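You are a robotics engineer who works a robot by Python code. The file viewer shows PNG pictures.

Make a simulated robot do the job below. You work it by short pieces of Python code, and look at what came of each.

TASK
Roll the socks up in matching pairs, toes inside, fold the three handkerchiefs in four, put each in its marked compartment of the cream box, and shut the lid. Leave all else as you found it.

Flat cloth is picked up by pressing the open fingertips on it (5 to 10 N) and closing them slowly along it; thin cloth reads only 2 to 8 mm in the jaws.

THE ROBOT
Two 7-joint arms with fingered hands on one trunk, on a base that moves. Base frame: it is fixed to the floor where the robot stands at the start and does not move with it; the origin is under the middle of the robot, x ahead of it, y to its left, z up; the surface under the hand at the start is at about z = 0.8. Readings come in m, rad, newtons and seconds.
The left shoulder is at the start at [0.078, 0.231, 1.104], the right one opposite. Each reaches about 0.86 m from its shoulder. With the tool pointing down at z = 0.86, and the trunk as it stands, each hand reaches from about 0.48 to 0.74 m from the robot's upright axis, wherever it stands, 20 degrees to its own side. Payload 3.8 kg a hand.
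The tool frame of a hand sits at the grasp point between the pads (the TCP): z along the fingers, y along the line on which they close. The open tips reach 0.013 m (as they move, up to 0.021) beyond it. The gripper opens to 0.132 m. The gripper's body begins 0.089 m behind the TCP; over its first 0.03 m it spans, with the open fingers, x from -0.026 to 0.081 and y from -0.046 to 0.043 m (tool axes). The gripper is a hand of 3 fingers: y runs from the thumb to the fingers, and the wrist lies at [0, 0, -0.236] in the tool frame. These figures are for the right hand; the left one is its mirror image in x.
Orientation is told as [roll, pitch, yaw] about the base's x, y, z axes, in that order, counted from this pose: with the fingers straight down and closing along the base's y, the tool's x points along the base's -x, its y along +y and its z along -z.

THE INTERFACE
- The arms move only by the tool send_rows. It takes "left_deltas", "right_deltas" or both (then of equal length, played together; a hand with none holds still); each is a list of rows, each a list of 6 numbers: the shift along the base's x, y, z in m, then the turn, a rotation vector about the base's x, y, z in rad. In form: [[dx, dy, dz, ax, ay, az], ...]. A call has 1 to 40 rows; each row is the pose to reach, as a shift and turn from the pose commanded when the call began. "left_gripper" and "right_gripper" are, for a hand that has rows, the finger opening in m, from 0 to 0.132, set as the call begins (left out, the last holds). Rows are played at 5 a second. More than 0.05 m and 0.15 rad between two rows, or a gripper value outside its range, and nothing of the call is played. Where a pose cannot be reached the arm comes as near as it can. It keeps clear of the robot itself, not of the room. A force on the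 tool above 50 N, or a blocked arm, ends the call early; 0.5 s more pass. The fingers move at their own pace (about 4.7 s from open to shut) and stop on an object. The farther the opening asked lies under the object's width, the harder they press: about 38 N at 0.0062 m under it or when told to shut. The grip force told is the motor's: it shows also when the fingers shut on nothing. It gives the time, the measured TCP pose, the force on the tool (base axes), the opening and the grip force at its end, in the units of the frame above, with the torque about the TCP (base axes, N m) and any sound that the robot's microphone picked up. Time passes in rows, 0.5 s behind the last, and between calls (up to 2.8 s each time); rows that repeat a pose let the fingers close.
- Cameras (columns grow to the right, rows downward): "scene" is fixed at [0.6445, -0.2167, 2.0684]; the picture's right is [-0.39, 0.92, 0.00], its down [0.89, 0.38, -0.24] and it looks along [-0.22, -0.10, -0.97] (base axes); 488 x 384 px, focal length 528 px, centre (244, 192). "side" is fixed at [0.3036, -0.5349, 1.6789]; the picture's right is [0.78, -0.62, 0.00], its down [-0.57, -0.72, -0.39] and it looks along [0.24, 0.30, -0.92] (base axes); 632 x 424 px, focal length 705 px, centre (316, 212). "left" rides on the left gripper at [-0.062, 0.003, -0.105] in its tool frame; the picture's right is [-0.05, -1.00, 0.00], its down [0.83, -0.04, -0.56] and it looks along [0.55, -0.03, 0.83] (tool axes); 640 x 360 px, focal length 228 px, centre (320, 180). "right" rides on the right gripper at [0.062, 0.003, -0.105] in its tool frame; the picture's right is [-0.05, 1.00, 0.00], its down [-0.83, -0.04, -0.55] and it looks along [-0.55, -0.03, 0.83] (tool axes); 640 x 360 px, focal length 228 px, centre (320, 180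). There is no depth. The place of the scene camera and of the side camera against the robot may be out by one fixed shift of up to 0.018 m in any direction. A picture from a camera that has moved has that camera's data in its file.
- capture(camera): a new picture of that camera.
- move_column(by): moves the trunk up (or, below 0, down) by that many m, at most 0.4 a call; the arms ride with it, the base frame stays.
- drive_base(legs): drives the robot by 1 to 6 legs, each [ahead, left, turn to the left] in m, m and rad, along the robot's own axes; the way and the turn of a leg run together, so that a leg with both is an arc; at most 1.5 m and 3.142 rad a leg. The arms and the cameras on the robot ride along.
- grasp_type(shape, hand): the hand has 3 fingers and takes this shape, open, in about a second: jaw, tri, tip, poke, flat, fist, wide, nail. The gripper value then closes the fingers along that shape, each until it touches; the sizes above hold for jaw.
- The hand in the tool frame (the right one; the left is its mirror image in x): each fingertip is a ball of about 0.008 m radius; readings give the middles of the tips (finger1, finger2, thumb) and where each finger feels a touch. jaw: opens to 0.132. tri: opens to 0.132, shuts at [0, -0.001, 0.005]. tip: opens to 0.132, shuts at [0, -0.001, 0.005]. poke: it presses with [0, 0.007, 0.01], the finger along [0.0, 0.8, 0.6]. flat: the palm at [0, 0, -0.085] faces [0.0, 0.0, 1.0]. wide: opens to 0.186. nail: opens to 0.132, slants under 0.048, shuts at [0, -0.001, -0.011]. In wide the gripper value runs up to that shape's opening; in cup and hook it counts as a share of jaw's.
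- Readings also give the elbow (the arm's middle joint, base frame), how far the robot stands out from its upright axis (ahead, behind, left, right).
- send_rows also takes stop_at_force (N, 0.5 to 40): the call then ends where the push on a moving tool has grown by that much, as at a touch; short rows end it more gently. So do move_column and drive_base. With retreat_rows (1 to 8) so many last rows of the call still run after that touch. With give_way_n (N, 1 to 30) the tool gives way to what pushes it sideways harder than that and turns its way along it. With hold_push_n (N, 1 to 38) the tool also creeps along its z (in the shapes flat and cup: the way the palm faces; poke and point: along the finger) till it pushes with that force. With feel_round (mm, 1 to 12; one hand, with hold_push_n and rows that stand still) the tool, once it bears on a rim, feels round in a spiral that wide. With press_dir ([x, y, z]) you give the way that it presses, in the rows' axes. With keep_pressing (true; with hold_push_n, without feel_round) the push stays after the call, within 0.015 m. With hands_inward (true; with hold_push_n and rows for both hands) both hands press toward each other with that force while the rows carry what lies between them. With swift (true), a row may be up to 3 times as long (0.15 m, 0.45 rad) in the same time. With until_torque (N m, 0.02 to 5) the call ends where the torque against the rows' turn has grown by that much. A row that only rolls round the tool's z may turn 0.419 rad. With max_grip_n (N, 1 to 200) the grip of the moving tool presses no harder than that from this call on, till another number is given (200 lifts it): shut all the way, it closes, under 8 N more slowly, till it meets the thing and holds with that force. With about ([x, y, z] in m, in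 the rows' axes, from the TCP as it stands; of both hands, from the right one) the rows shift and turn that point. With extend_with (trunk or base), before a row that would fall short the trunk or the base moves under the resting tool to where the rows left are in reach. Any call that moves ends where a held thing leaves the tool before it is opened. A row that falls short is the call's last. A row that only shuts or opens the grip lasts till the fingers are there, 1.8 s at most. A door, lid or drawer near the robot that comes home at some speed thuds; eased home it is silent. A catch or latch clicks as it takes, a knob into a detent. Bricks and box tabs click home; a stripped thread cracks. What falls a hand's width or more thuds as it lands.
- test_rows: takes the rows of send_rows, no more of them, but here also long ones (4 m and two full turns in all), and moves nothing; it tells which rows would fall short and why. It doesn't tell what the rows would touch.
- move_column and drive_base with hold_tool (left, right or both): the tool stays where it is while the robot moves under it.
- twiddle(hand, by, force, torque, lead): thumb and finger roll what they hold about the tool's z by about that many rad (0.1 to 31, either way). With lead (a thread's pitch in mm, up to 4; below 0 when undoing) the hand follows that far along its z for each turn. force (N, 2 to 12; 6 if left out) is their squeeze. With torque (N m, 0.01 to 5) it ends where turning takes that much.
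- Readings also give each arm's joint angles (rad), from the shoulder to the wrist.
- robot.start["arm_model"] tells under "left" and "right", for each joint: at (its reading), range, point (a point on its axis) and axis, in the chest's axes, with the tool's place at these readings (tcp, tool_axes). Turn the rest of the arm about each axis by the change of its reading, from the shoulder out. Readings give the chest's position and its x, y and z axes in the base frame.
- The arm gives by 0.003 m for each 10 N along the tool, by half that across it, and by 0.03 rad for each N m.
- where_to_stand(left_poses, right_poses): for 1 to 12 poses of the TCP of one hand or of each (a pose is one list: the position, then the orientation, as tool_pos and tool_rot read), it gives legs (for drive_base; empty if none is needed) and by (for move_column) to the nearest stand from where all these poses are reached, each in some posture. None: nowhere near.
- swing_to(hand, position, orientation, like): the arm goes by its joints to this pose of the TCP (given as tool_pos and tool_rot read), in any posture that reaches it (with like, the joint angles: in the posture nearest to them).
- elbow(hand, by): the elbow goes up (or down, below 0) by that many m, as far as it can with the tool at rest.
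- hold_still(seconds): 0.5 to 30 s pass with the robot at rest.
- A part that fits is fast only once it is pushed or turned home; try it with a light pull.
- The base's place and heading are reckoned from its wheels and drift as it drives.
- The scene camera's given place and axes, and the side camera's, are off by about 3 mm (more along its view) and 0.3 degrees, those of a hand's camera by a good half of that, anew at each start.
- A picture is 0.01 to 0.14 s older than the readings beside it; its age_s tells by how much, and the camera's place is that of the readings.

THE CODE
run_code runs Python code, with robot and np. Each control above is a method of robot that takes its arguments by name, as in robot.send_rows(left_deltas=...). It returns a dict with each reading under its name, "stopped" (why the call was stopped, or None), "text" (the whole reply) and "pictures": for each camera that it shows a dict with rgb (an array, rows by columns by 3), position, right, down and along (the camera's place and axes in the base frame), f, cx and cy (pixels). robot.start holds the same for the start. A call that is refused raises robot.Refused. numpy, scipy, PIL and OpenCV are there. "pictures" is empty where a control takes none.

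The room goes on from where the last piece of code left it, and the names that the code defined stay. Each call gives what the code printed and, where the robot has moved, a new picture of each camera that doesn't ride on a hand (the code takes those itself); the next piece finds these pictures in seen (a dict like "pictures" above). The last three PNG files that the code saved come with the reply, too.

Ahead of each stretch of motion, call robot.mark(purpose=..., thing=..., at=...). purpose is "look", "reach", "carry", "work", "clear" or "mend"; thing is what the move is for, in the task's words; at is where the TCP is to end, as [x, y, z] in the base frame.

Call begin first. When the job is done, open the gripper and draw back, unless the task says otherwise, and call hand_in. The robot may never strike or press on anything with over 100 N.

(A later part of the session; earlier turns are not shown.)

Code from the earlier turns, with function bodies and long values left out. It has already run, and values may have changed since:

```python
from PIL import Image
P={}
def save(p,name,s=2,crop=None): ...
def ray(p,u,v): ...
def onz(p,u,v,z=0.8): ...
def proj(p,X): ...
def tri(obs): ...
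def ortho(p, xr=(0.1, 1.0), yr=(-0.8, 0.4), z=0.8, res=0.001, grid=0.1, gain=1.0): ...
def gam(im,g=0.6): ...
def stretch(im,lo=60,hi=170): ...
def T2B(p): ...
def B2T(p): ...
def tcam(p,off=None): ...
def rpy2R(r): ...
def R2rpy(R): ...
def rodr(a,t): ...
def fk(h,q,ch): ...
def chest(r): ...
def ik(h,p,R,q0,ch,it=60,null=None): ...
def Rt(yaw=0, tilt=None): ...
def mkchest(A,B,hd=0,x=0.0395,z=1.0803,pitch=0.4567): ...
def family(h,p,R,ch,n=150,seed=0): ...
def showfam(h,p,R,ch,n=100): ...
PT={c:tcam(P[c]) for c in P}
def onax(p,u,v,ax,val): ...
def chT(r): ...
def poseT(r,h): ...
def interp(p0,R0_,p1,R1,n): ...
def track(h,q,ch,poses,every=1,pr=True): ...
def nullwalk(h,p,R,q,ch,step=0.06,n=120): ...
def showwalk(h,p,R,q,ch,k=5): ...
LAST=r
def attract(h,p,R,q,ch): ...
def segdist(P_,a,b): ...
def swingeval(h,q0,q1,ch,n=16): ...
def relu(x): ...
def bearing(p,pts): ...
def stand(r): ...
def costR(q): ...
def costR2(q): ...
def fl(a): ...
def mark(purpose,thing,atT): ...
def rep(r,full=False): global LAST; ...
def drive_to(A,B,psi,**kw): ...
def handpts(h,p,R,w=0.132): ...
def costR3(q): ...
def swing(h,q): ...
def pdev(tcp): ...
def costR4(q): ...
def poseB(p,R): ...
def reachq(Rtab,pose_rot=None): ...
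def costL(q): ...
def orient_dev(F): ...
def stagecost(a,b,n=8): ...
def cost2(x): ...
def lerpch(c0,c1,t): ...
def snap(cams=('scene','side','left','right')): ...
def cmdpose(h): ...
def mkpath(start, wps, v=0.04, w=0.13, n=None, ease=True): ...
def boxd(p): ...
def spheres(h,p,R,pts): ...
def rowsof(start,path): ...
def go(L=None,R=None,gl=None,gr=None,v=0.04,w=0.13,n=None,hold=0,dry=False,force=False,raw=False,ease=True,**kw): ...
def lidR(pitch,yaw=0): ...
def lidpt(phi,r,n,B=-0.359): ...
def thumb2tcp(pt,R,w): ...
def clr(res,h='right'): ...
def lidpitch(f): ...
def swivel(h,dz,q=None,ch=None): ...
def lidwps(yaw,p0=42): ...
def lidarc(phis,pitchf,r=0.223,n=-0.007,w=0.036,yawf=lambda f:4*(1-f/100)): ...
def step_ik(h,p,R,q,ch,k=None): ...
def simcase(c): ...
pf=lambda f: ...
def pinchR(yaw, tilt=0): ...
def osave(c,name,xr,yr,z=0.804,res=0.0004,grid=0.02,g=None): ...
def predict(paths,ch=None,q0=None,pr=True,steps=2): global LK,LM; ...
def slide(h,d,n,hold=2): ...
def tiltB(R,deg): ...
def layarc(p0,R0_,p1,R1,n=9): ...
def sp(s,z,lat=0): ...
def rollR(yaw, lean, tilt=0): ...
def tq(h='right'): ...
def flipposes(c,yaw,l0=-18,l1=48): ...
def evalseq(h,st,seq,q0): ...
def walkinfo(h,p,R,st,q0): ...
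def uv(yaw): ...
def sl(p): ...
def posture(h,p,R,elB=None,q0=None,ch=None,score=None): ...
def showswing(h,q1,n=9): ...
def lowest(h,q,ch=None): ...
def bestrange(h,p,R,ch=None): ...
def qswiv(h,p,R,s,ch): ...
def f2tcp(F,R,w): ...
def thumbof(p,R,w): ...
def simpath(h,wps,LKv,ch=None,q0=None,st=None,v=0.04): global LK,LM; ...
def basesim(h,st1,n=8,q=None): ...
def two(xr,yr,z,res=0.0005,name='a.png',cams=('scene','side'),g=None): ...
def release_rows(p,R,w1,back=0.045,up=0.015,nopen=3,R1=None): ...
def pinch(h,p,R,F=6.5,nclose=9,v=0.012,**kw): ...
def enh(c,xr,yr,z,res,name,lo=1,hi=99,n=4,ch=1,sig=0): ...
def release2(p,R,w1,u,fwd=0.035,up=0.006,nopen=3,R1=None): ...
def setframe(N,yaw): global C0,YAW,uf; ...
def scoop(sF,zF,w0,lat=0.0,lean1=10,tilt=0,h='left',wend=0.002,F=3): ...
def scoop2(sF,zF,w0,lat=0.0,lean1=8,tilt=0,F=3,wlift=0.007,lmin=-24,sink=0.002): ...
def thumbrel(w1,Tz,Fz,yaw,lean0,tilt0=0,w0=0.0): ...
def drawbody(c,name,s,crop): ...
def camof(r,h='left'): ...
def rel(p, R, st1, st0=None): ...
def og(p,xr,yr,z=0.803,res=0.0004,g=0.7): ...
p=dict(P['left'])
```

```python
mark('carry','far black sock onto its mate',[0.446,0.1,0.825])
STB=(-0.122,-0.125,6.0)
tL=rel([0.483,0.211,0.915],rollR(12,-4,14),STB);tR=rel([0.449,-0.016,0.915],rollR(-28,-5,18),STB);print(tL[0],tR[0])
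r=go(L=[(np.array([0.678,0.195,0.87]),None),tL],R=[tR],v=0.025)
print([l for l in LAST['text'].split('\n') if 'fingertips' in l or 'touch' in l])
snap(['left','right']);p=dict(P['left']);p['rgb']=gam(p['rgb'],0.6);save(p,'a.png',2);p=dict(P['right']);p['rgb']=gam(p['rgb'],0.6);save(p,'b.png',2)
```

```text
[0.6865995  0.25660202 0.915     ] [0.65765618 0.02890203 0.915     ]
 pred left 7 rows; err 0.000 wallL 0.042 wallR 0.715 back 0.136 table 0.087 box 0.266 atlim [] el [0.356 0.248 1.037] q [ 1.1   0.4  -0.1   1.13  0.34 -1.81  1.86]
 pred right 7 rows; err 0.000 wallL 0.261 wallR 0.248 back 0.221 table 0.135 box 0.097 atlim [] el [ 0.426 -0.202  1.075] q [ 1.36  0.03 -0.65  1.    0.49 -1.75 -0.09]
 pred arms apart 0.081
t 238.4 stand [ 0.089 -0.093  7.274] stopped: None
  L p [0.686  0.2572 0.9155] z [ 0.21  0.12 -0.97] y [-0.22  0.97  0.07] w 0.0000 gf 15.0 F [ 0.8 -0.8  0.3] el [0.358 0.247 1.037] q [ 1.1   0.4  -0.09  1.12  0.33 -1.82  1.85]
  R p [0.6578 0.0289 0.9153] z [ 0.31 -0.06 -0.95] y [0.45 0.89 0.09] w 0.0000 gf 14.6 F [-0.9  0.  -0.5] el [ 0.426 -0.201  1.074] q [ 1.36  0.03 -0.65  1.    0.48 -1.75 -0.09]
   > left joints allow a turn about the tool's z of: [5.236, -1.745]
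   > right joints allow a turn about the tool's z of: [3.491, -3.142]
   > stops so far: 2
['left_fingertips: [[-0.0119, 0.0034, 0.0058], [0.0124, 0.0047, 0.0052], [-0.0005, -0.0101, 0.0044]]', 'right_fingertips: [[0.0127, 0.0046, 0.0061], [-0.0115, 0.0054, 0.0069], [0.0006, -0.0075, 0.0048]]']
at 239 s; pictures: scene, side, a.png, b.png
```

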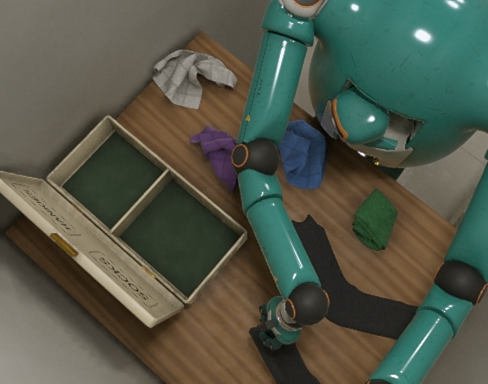

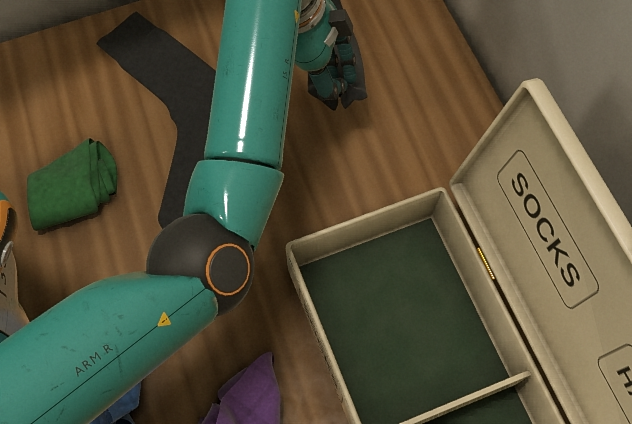

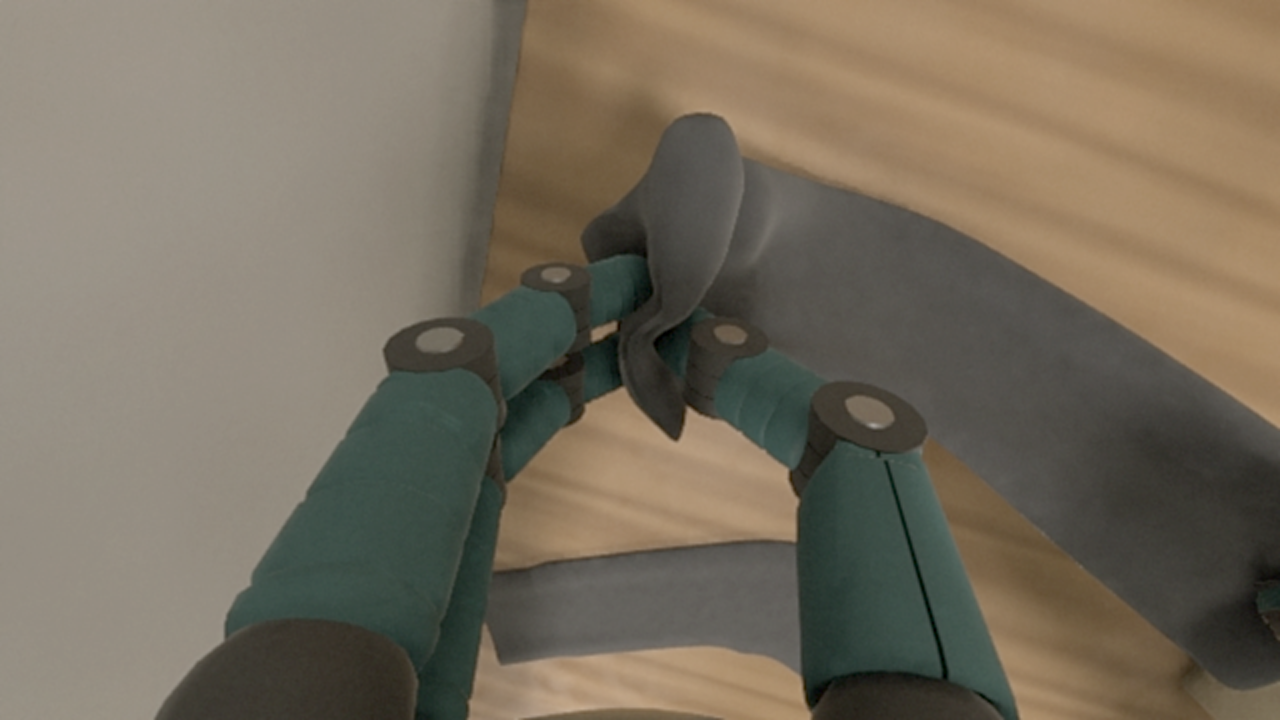

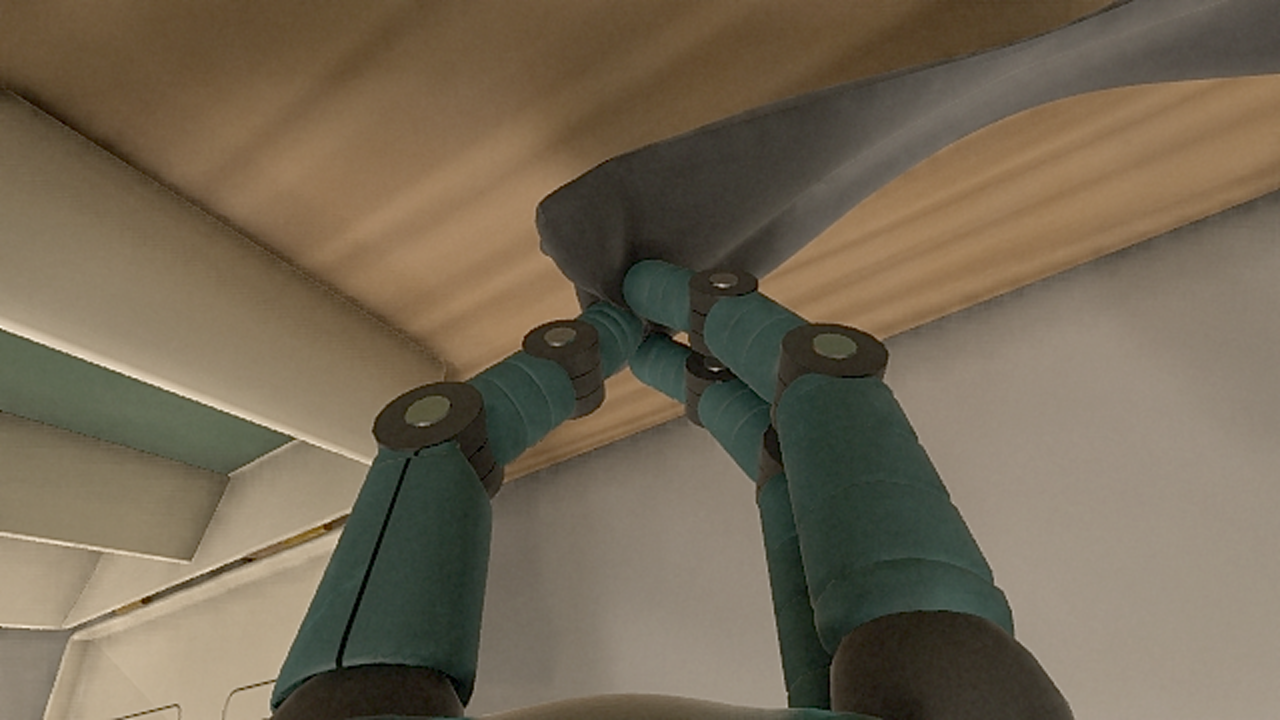

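```python
r=drive_to(-0.117,-0.122,6.0)
snap(['left','right','scene','side'])
Image.fromarray(np.hstack([og(PT['left'],(0.34,0.58),(0.1,0.36)),og(PT['right'],(0.34,0.58),(-0.12,0.14))])).save('a.png')
two((0.34,0.60),(-0.12,0.34),0.803,res=0.0005,name='b.png',g=0.7)
```

```text
t 241.0 stand [-0.119 -0.123  5.785] stopped: None
  L p [0.4864 0.2119 0.9147] z [ 0.21  0.11 -0.97] y [-0.2   0.98  0.07] w 0.0000 gf 14.7 F [ 0.8 -0.6  0.2] el [0.158 0.21  1.037] q [ 1.1   0.4  -0.09  1.12  0.33 -1.82  1.85]
  R p [ 0.452  -0.0154  0.9144] z [ 0.31 -0.07 -0.95] y [0.47 0.88 0.09] w 0.0000 gf 14.8 F [-0.8  0.3 -0.4] el [ 0.215 -0.24   1.074] q [ 1.35  0.03 -0.65  1.01  0.48 -1.75 -0.09]
   > stops so far: 2
at 241 s; pictures: scene, side, a.png, b.png
```

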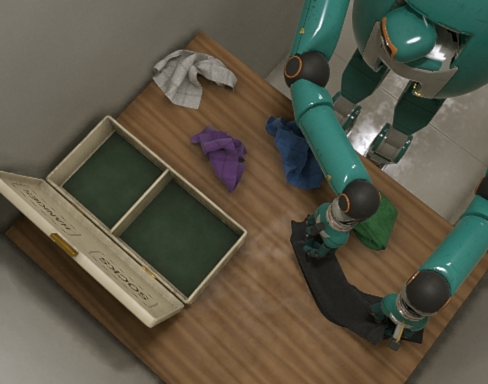

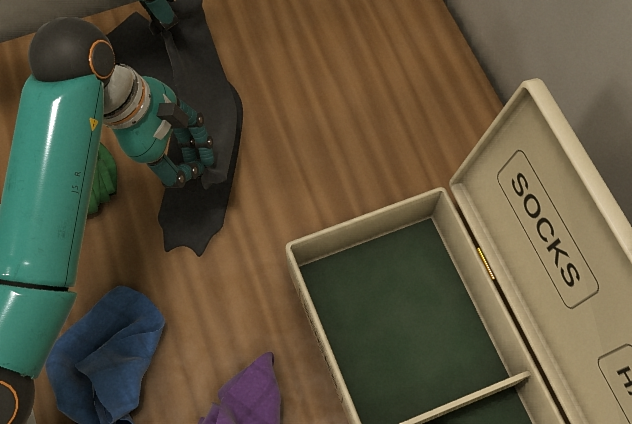

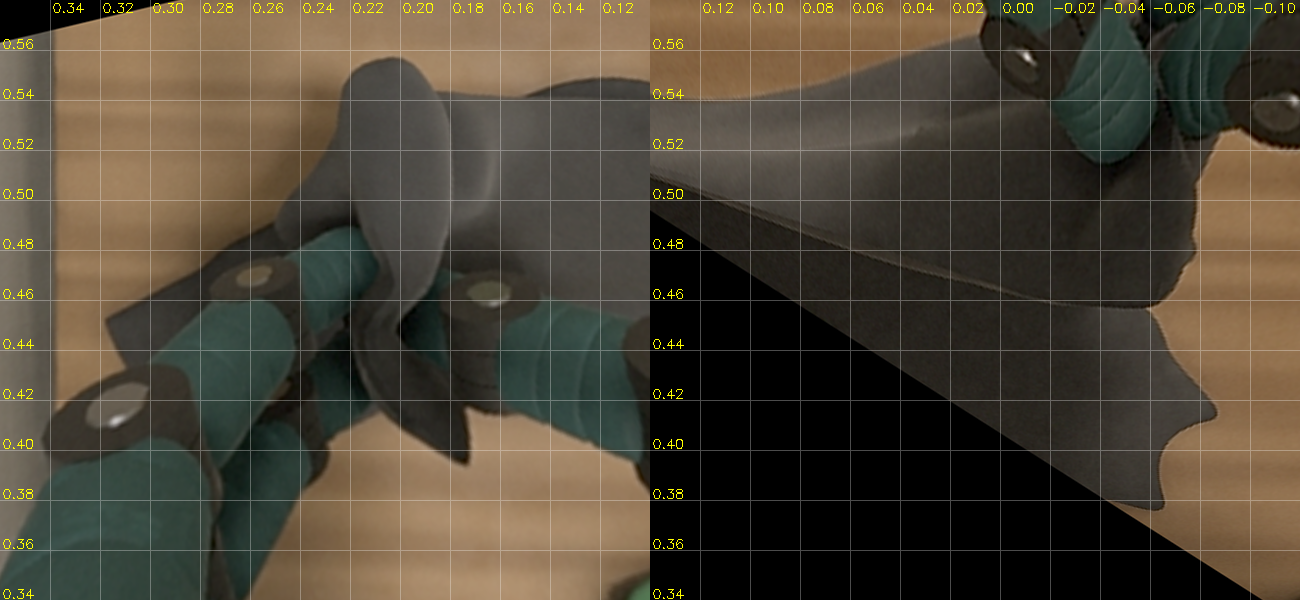

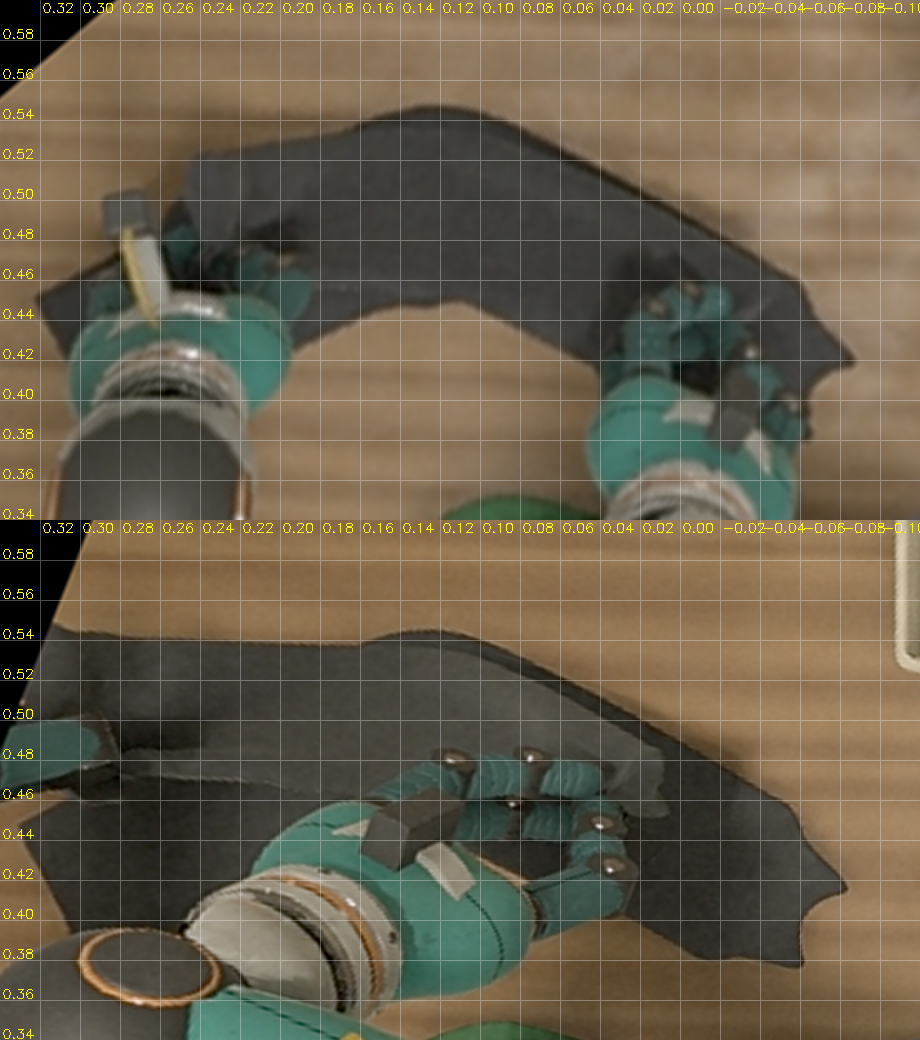

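```python
eL=np.array([0.463,0.213]);eR=np.array([0.430,-0.016])
WL=[];WR=[]
for d,z,t in [(0.040,0.905,13),(0.030,0.880,10),(0.013,0.853,6),(0.002,0.831,3)]:
    WL.append((np.r_[eL+[d,0],z],rollR(12,-4,t)));WR.append((np.r_[eR+[d,0],z-0.003],rollR(-28,-4,t+5)))
r=go(L=WL,R=WR,v=0.016)
snap(['left','right','scene','side'])
Image.fromarray(np.hstack([og(PT['left'],(0.34,0.58),(0.1,0.36)),og(PT['right'],(0.34,0.58),(-0.12,0.14))])).save('a.png')
two((0.34,0.60),(-0.12,0.34),0.803,res=0.0005,name='b.png',g=0.7)
```

```text
pred left 8 rows; err 0.000 wallL 0.083 wallR 0.703 back 0.335 table 0.092 box 0.309 atlim [] el [0.159 0.197 1.032] q [ 1.1   0.36 -0.1   0.86  0.34 -1.74  1.81]
 pred right 8 rows; err 0.000 wallL 0.301 wallR 0.246 back 0.416 table 0.088 box 0.126 atlim [] el [ 0.201 -0.242  1.042] q [ 1.25 -0.01 -0.62  0.88  0.55 -1.62 -0.17]
 pred arms apart 0.081
t 243.1 stand [-0.119 -0.123  5.785] stopped: None
  L p [0.4645 0.2132 0.8312] z [ 0.03  0.08 -1.  ] y [-0.21  0.98  0.07] w 0.0000 gf 15.2 F [ 0.4 -0.2  0.3] el [0.159 0.196 1.033] q [ 1.1   0.35 -0.1   0.85  0.33 -1.74  1.81]
  R p [ 0.4316 -0.0157  0.8286] z [ 0.16 -0.   -0.99] y [0.47 0.88 0.07] w 0.0000 gf 14.9 F [-0.4  0.1  0.2] el [ 0.2   -0.241  1.043] q [ 1.25 -0.01 -0.62  0.87  0.54 -1.62 -0.17]
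   > left joints allow a turn about the tool's z of: [5.061, -1.396]
   > right joints allow a turn about the tool's z of: [3.491, -2.967]
   > stops so far: 2
at 243 s; pictures: scene, side, a.png, b.png
```

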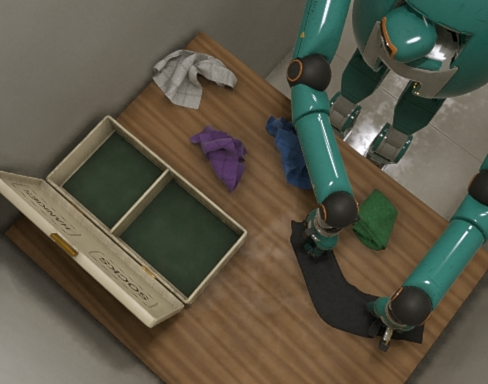

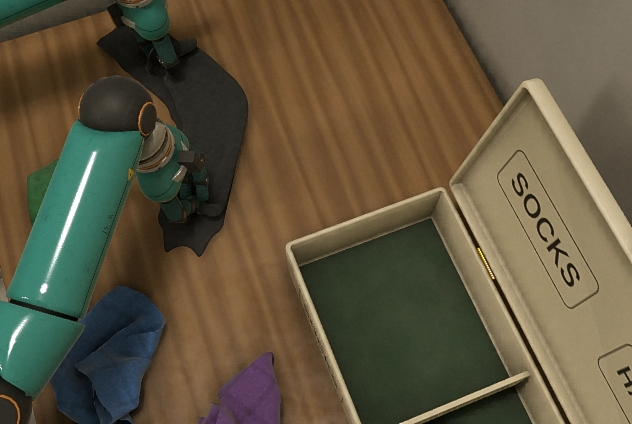

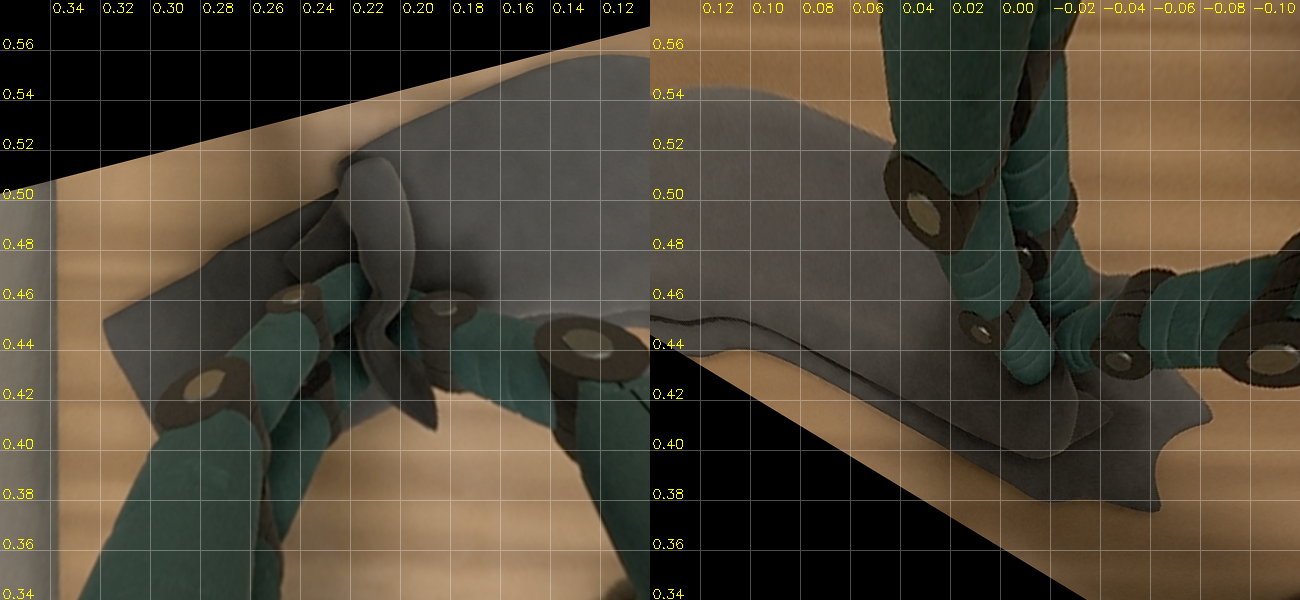

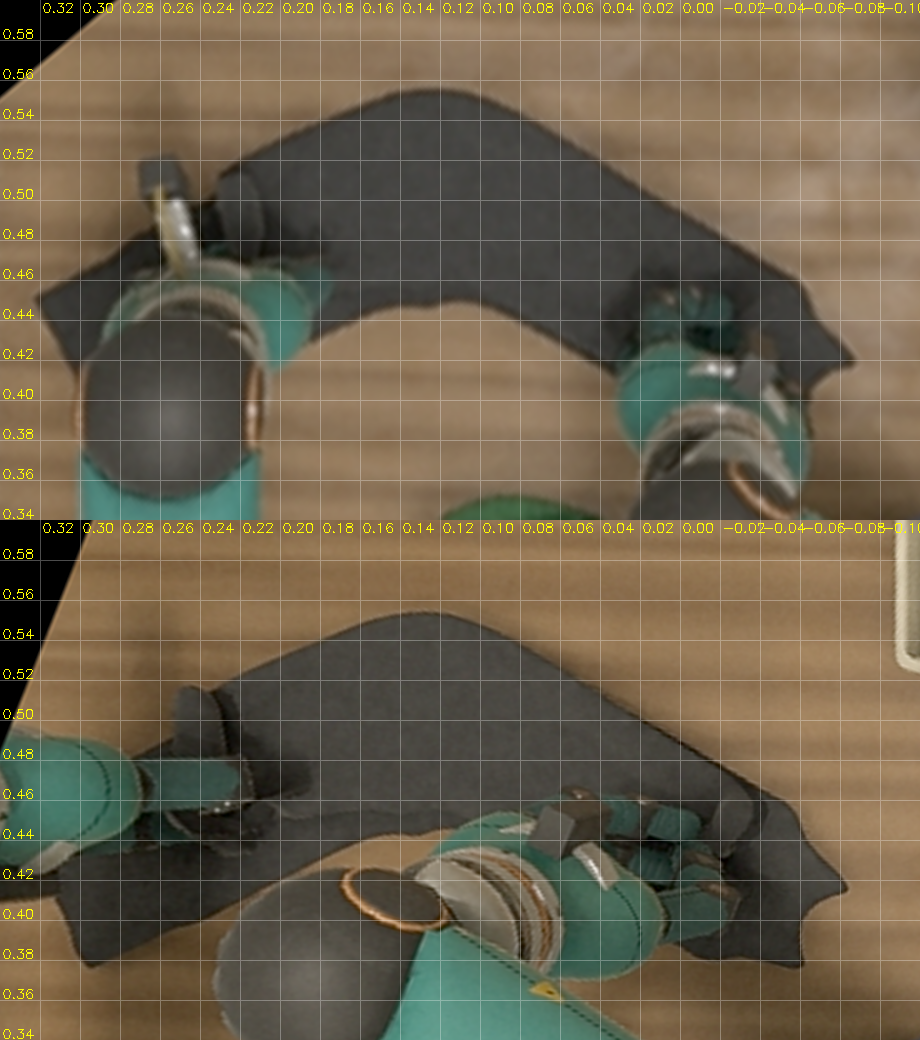

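```python
import inspect
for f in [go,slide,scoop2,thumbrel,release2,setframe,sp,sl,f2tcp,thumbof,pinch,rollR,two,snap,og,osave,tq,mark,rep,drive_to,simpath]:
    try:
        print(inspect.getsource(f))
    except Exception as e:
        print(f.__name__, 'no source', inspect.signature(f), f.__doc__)
snap(['scene','side','left','right'])
two((0.15,0.75),(-0.3,0.36),0.805,0.001,'a.png',0.6)
```

```text
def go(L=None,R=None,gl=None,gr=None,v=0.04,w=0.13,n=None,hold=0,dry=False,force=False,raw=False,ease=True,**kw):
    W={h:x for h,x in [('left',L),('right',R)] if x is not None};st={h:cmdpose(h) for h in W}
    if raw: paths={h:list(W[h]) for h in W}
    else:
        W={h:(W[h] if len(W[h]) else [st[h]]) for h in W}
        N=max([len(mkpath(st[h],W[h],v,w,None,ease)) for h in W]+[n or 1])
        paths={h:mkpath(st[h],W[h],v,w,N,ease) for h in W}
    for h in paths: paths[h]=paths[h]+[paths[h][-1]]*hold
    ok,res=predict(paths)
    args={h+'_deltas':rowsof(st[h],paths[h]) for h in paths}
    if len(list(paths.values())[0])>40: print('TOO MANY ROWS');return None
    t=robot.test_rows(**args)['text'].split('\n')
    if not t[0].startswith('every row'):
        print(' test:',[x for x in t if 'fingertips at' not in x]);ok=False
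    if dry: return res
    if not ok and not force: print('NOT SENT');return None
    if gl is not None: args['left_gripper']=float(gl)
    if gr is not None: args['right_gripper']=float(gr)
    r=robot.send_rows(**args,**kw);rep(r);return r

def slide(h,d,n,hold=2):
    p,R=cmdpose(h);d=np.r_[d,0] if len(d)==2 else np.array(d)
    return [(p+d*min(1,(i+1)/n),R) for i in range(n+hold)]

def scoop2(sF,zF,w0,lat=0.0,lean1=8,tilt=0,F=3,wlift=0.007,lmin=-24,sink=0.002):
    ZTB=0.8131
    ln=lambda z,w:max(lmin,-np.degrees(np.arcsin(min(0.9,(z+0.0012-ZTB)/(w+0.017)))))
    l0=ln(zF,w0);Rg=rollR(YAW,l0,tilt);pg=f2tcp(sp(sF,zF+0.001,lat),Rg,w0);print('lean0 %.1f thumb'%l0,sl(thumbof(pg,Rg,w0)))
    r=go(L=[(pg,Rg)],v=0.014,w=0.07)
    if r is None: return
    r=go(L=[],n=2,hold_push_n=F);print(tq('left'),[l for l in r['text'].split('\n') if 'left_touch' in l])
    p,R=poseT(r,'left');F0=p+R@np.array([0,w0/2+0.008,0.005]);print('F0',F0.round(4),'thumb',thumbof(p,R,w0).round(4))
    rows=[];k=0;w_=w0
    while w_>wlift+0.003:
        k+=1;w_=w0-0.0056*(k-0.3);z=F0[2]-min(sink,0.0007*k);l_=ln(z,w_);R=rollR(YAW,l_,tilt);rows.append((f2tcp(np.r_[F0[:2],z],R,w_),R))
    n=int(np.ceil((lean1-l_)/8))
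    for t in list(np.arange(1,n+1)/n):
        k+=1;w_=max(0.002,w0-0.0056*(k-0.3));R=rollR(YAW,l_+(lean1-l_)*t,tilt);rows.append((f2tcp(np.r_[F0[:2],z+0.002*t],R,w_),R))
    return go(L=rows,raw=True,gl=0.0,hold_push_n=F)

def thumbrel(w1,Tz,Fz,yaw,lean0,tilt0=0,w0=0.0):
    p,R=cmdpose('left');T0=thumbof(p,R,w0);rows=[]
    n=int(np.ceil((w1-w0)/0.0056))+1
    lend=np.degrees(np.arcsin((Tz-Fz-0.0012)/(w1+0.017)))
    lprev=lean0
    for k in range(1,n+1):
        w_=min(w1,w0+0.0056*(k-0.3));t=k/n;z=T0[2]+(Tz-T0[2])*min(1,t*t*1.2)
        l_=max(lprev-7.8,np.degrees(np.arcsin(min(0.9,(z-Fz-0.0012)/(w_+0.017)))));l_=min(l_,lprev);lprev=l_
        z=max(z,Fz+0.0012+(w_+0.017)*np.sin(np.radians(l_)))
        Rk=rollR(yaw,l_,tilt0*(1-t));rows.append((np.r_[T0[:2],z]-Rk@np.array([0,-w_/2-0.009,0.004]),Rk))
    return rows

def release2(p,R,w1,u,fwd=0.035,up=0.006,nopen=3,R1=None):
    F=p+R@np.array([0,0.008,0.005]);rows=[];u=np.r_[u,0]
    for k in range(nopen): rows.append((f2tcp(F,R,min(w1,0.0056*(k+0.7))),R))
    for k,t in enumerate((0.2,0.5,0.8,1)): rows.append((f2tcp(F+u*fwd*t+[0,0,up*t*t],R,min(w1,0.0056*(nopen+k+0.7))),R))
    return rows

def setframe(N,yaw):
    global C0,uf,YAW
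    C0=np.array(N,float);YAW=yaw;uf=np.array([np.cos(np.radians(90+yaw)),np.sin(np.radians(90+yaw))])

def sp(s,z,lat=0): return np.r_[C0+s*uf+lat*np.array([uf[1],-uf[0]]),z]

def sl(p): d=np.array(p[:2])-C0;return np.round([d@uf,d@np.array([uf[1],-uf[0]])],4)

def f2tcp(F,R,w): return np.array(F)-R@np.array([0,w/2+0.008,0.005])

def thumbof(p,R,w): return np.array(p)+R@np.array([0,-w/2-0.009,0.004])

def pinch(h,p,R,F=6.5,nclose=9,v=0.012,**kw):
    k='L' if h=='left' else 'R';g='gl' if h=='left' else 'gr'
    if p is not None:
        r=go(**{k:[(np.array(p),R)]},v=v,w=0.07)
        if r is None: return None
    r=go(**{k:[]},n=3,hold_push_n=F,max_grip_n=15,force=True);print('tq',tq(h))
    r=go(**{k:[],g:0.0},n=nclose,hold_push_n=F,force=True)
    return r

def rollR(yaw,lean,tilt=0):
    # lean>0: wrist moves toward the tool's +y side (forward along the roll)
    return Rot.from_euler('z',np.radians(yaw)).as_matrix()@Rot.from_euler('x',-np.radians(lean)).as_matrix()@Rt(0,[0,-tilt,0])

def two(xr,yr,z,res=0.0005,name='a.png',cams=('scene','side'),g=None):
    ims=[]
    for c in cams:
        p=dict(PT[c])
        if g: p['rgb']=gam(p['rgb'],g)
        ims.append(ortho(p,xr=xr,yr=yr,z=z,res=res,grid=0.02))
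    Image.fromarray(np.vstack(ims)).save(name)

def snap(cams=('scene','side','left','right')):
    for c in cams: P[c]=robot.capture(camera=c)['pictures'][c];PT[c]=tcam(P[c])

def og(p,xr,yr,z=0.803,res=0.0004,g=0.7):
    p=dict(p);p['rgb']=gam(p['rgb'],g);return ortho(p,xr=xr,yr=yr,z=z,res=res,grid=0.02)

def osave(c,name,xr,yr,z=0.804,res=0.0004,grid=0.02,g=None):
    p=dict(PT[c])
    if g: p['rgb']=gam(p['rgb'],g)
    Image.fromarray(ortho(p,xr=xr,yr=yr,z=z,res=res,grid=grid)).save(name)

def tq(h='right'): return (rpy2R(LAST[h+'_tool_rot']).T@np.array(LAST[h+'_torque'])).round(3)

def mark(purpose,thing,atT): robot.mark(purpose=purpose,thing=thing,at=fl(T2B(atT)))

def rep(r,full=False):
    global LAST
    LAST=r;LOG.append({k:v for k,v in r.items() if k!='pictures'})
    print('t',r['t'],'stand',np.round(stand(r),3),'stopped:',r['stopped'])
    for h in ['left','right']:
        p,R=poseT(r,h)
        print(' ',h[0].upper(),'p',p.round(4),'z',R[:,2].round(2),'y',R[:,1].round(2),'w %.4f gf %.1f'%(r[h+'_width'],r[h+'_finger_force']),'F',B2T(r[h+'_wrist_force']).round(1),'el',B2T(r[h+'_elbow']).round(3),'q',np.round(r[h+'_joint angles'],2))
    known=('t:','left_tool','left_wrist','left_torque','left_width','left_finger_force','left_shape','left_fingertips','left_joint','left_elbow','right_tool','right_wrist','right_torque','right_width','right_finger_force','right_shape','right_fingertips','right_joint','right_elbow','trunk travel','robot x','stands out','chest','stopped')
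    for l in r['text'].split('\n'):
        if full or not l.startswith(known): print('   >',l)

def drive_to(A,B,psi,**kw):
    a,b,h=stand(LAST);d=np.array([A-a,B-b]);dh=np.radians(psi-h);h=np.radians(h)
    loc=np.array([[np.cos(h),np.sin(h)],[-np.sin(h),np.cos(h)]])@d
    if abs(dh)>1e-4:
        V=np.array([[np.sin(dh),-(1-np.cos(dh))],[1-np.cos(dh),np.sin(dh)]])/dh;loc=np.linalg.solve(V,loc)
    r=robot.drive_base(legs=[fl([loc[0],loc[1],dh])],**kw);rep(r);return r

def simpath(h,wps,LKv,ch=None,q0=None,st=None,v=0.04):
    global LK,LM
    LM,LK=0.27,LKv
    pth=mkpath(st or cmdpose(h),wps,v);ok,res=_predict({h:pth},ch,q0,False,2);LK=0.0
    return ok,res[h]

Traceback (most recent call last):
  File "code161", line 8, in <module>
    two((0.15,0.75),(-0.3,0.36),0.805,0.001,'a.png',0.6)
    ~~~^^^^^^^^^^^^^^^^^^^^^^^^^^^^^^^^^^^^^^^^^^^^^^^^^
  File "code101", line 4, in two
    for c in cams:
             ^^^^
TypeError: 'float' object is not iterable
at 243 s; pictures: none, as the robot has not moved
```

```python
two((0.15,0.75),(-0.3,0.36),0.805,0.001,'a.png',g=0.6)
save(P['left'],'b.png',2)
save(P['right'],'c.png',2)
```

```text
at 243 s; pictures: a.png, b.png, c.png
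```

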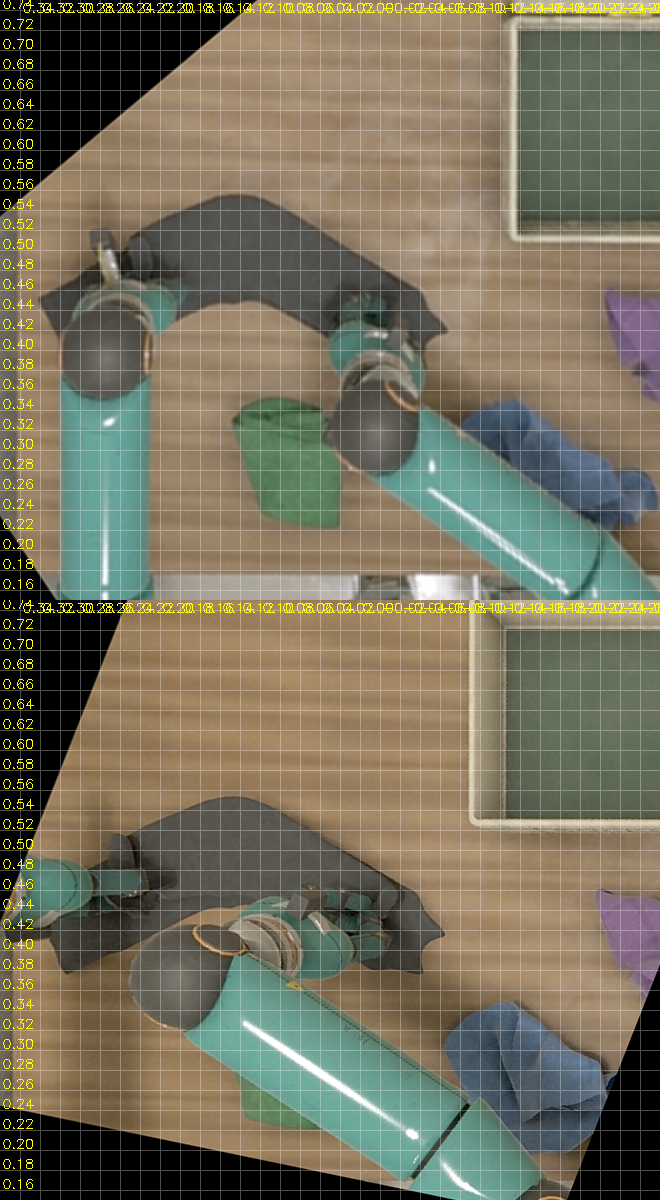

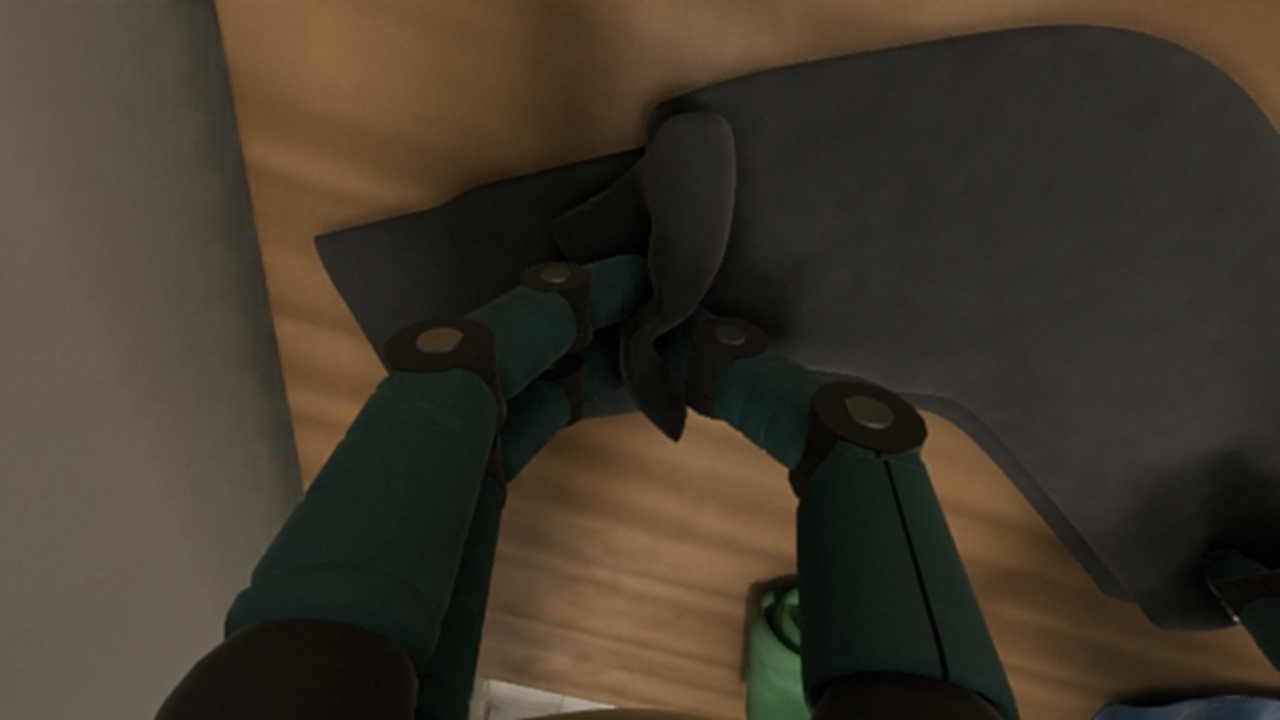

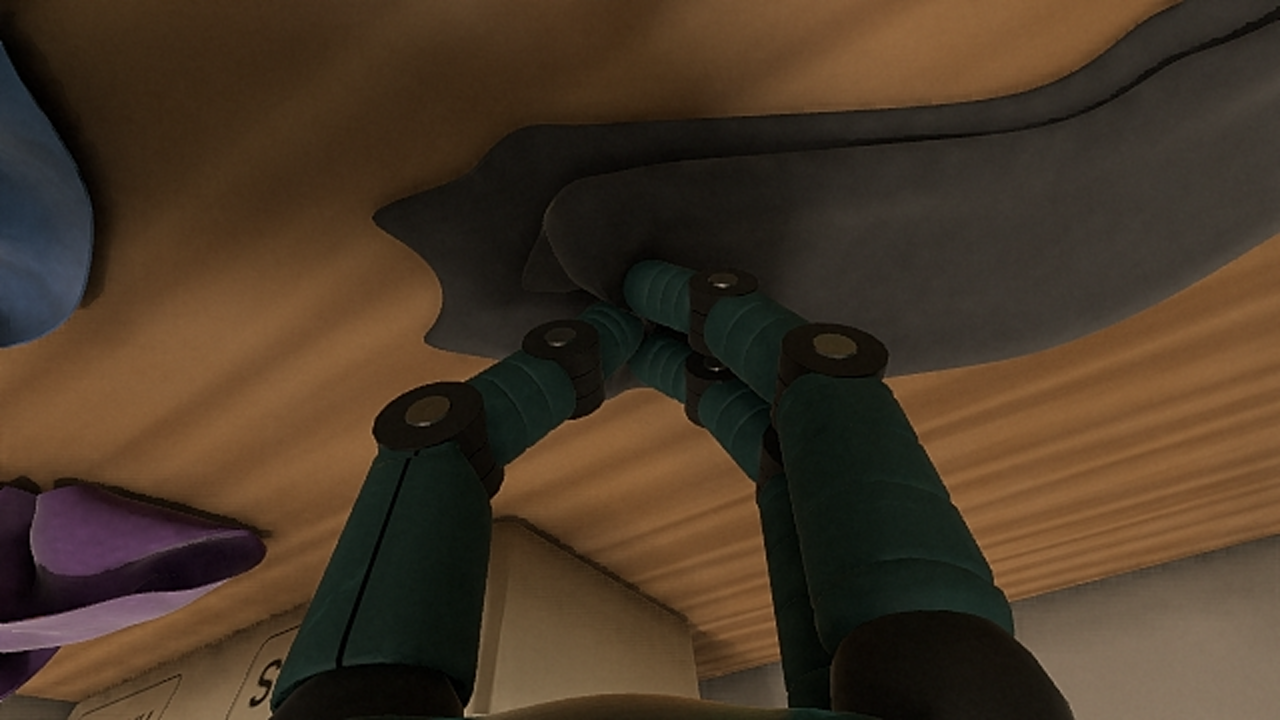

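```python
pl,Rl=cmdpose('left');pr,Rr=cmdpose('right')
print(pl,pr)
mark('carry','black sock',pl+[-0.008,-0.002,-0.004])
r=go(L=[(pl+[-0.008,-0.002,-0.004],None)],R=[(pr+[-0.010,0.001,-0.004],None)],v=0.005)
snap()
two((0.3,0.6),(-0.15,0.36),0.805,0.0006,'a.png',g=0.6)
save(gam(P['left']['rgb'],0.7),'b.png',2)
save(gam(P['right']['rgb'],0.7),'c.png',2)
```

```text
[0.46447195 0.21323173 0.8312    ] [ 0.43160633 -0.01570953  0.8286    ]
 pred left 4 rows; err 0.000 wallL 0.092 wallR 0.702 back 0.355 table 0.088 box 0.308 atlim [] el [0.152 0.198 1.022] q [ 1.07  0.35 -0.1   0.91  0.33 -1.77  1.82]
 pred right 4 rows; err 0.000 wallL 0.319 wallR 0.244 back 0.440 table 0.084 box 0.127 atlim [] el [ 0.196 -0.245  1.033] q [ 1.22 -0.01 -0.63  0.93  0.53 -1.64 -0.14]
 pred arms apart 0.106
t 244.5 stand [-0.119 -0.123  5.785] stopped: None
  L p [0.4562 0.2111 0.8273] z [ 0.03  0.08 -1.  ] y [-0.21  0.98  0.07] w 0.0000 gf 15.1 F [0.4 0.  0.3] el [0.152 0.198 1.022] q [ 1.06  0.35 -0.09  0.92  0.33 -1.77  1.82]
  R p [ 0.4216 -0.0153  0.8246] z [ 0.16 -0.   -0.99] y [0.47 0.88 0.07] w 0.0000 gf 15.2 F [-0.3  0.1  0.1] el [ 0.197 -0.245  1.033] q [ 1.22 -0.   -0.63  0.93  0.53 -1.64 -0.14]
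   > left joints allow a turn about the tool's z of: [5.061, -1.571]
   > right joints allow a turn about the tool's z of: [3.491, -2.967]
   > stops so far: 2
at 244 s; pictures: scene, side, a.png, b.png, c.png
```

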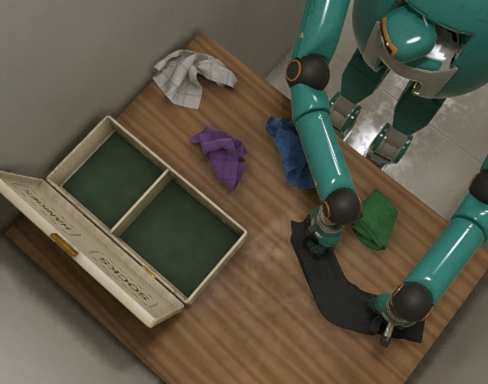

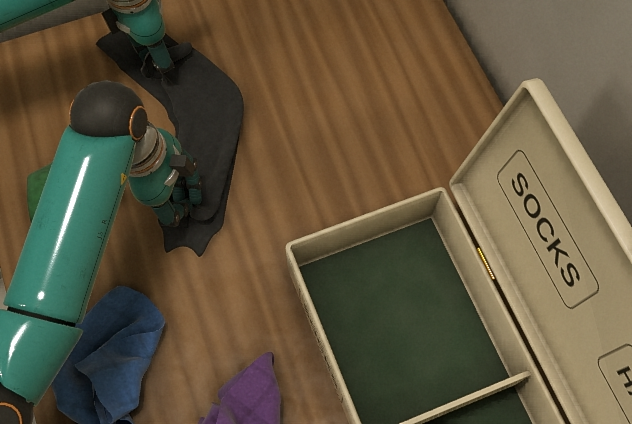

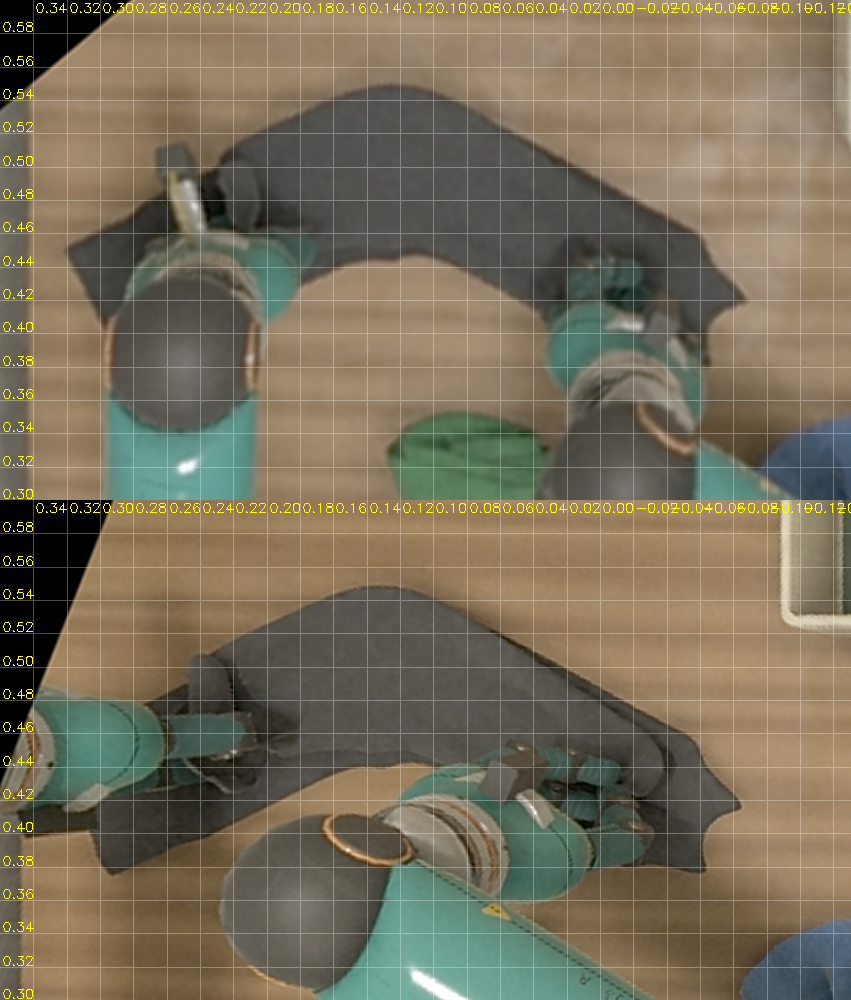

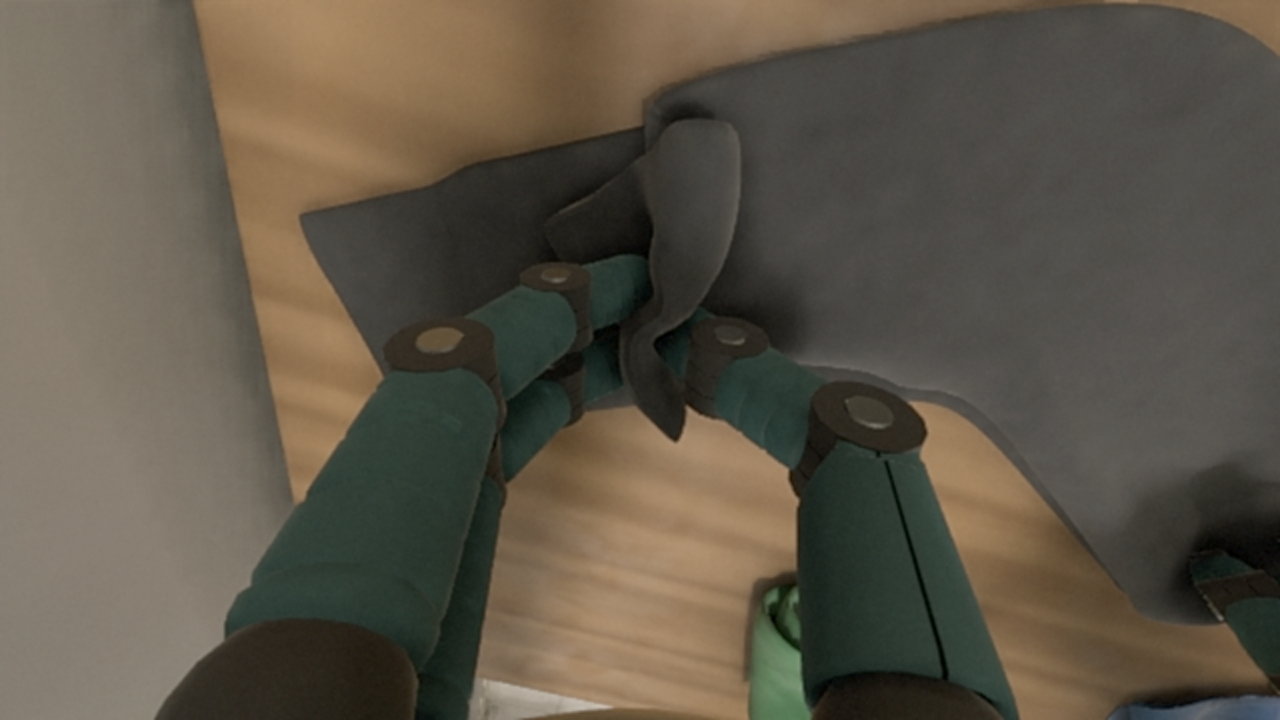

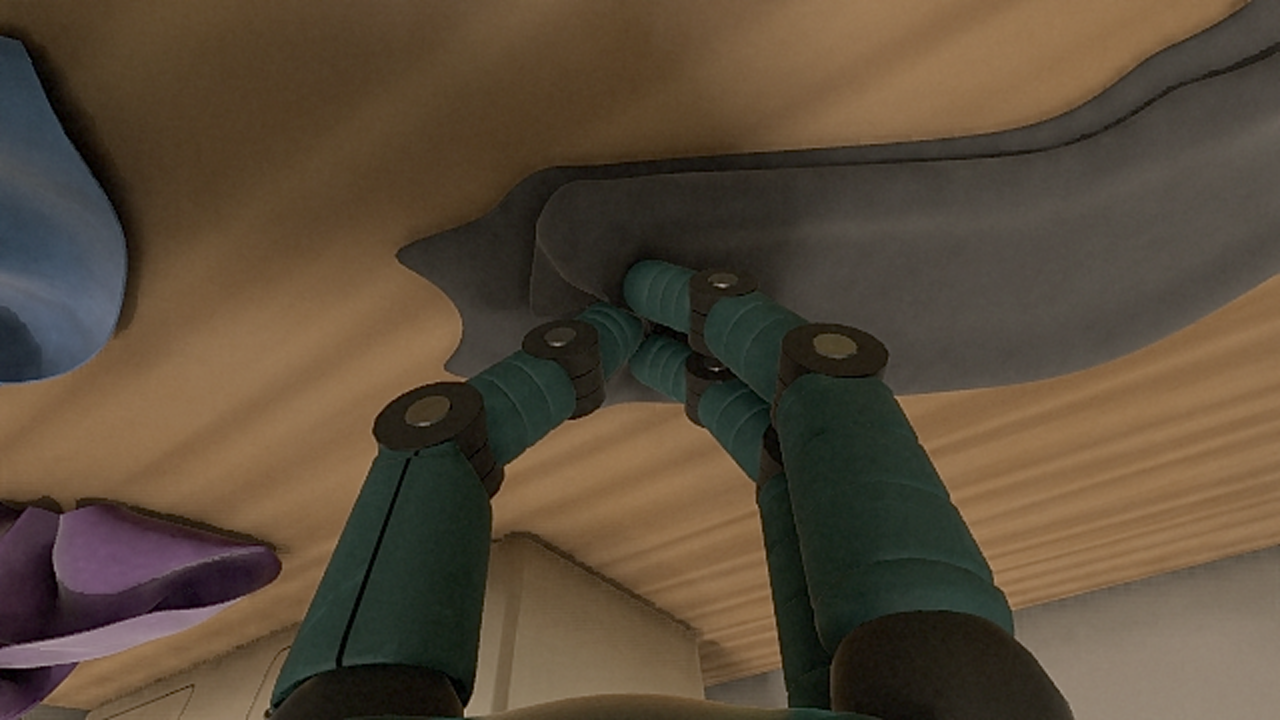

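```python
pl,Rl=cmdpose('left');pr,Rr=cmdpose('right')
mark('clear','black socks',pl+[0,0,0.045])
zs=[0,0,0,0,0.003,0.009,0.018,0.03,0.04,0.045]
r=go(L=[(pl+[0,0,z],Rl) for z in zs],R=[(pr+[0,0,z],Rr) for z in zs],raw=True,gl=0.042,gr=0.042)
snap()
two((0.3,0.6),(-0.15,0.36),0.805,0.0006,'a.png',g=0.6)
save(gam(P['left']['rgb'],0.7),'b.png',2)
save(gam(P['right']['rgb'],0.7),'c.png',2)
```

```text
pred left 10 rows; err 0.000 wallL 0.088 wallR 0.703 back 0.361 table 0.088 box 0.308 atlim [] el [0.159 0.202 1.036] q [ 1.11  0.37 -0.08  0.98  0.34 -1.88  1.83]
 pred right 10 rows; err 0.000 wallL 0.320 wallR 0.243 back 0.448 table 0.084 box 0.132 atlim [] el [ 0.205 -0.247  1.048] q [ 1.26  0.02 -0.6   1.01  0.55 -1.74 -0.13]
 pred arms apart 0.106
t 247.5 stand [-0.119 -0.123  5.785] stopped: None
  L p [0.4564 0.2111 0.8722] z [ 0.03  0.08 -1.  ] y [-0.21  0.98  0.07] w 0.0415 gf 0.0 F [ 0.3 -0.2 -0.1] el [0.158 0.202 1.035] q [ 1.1   0.37 -0.08  0.99  0.34 -1.88  1.83]
  R p [ 0.4218 -0.0151  0.869 ] z [ 0.16 -0.   -0.99] y [0.47 0.88 0.07] w 0.0415 gf 0.0 F [-0.7  0.1 -0.3] el [ 0.205 -0.247  1.047] q [ 1.26  0.01 -0.59  1.    0.55 -1.74 -0.13]
   > left joints allow a turn about the tool's z of: [5.061, -1.571]
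   > right joints allow a turn about the tool's z of: [3.491, -3.142]
   > stops so far: 2
at 248 s; pictures: scene, side, a.png, b.png, c.png
```

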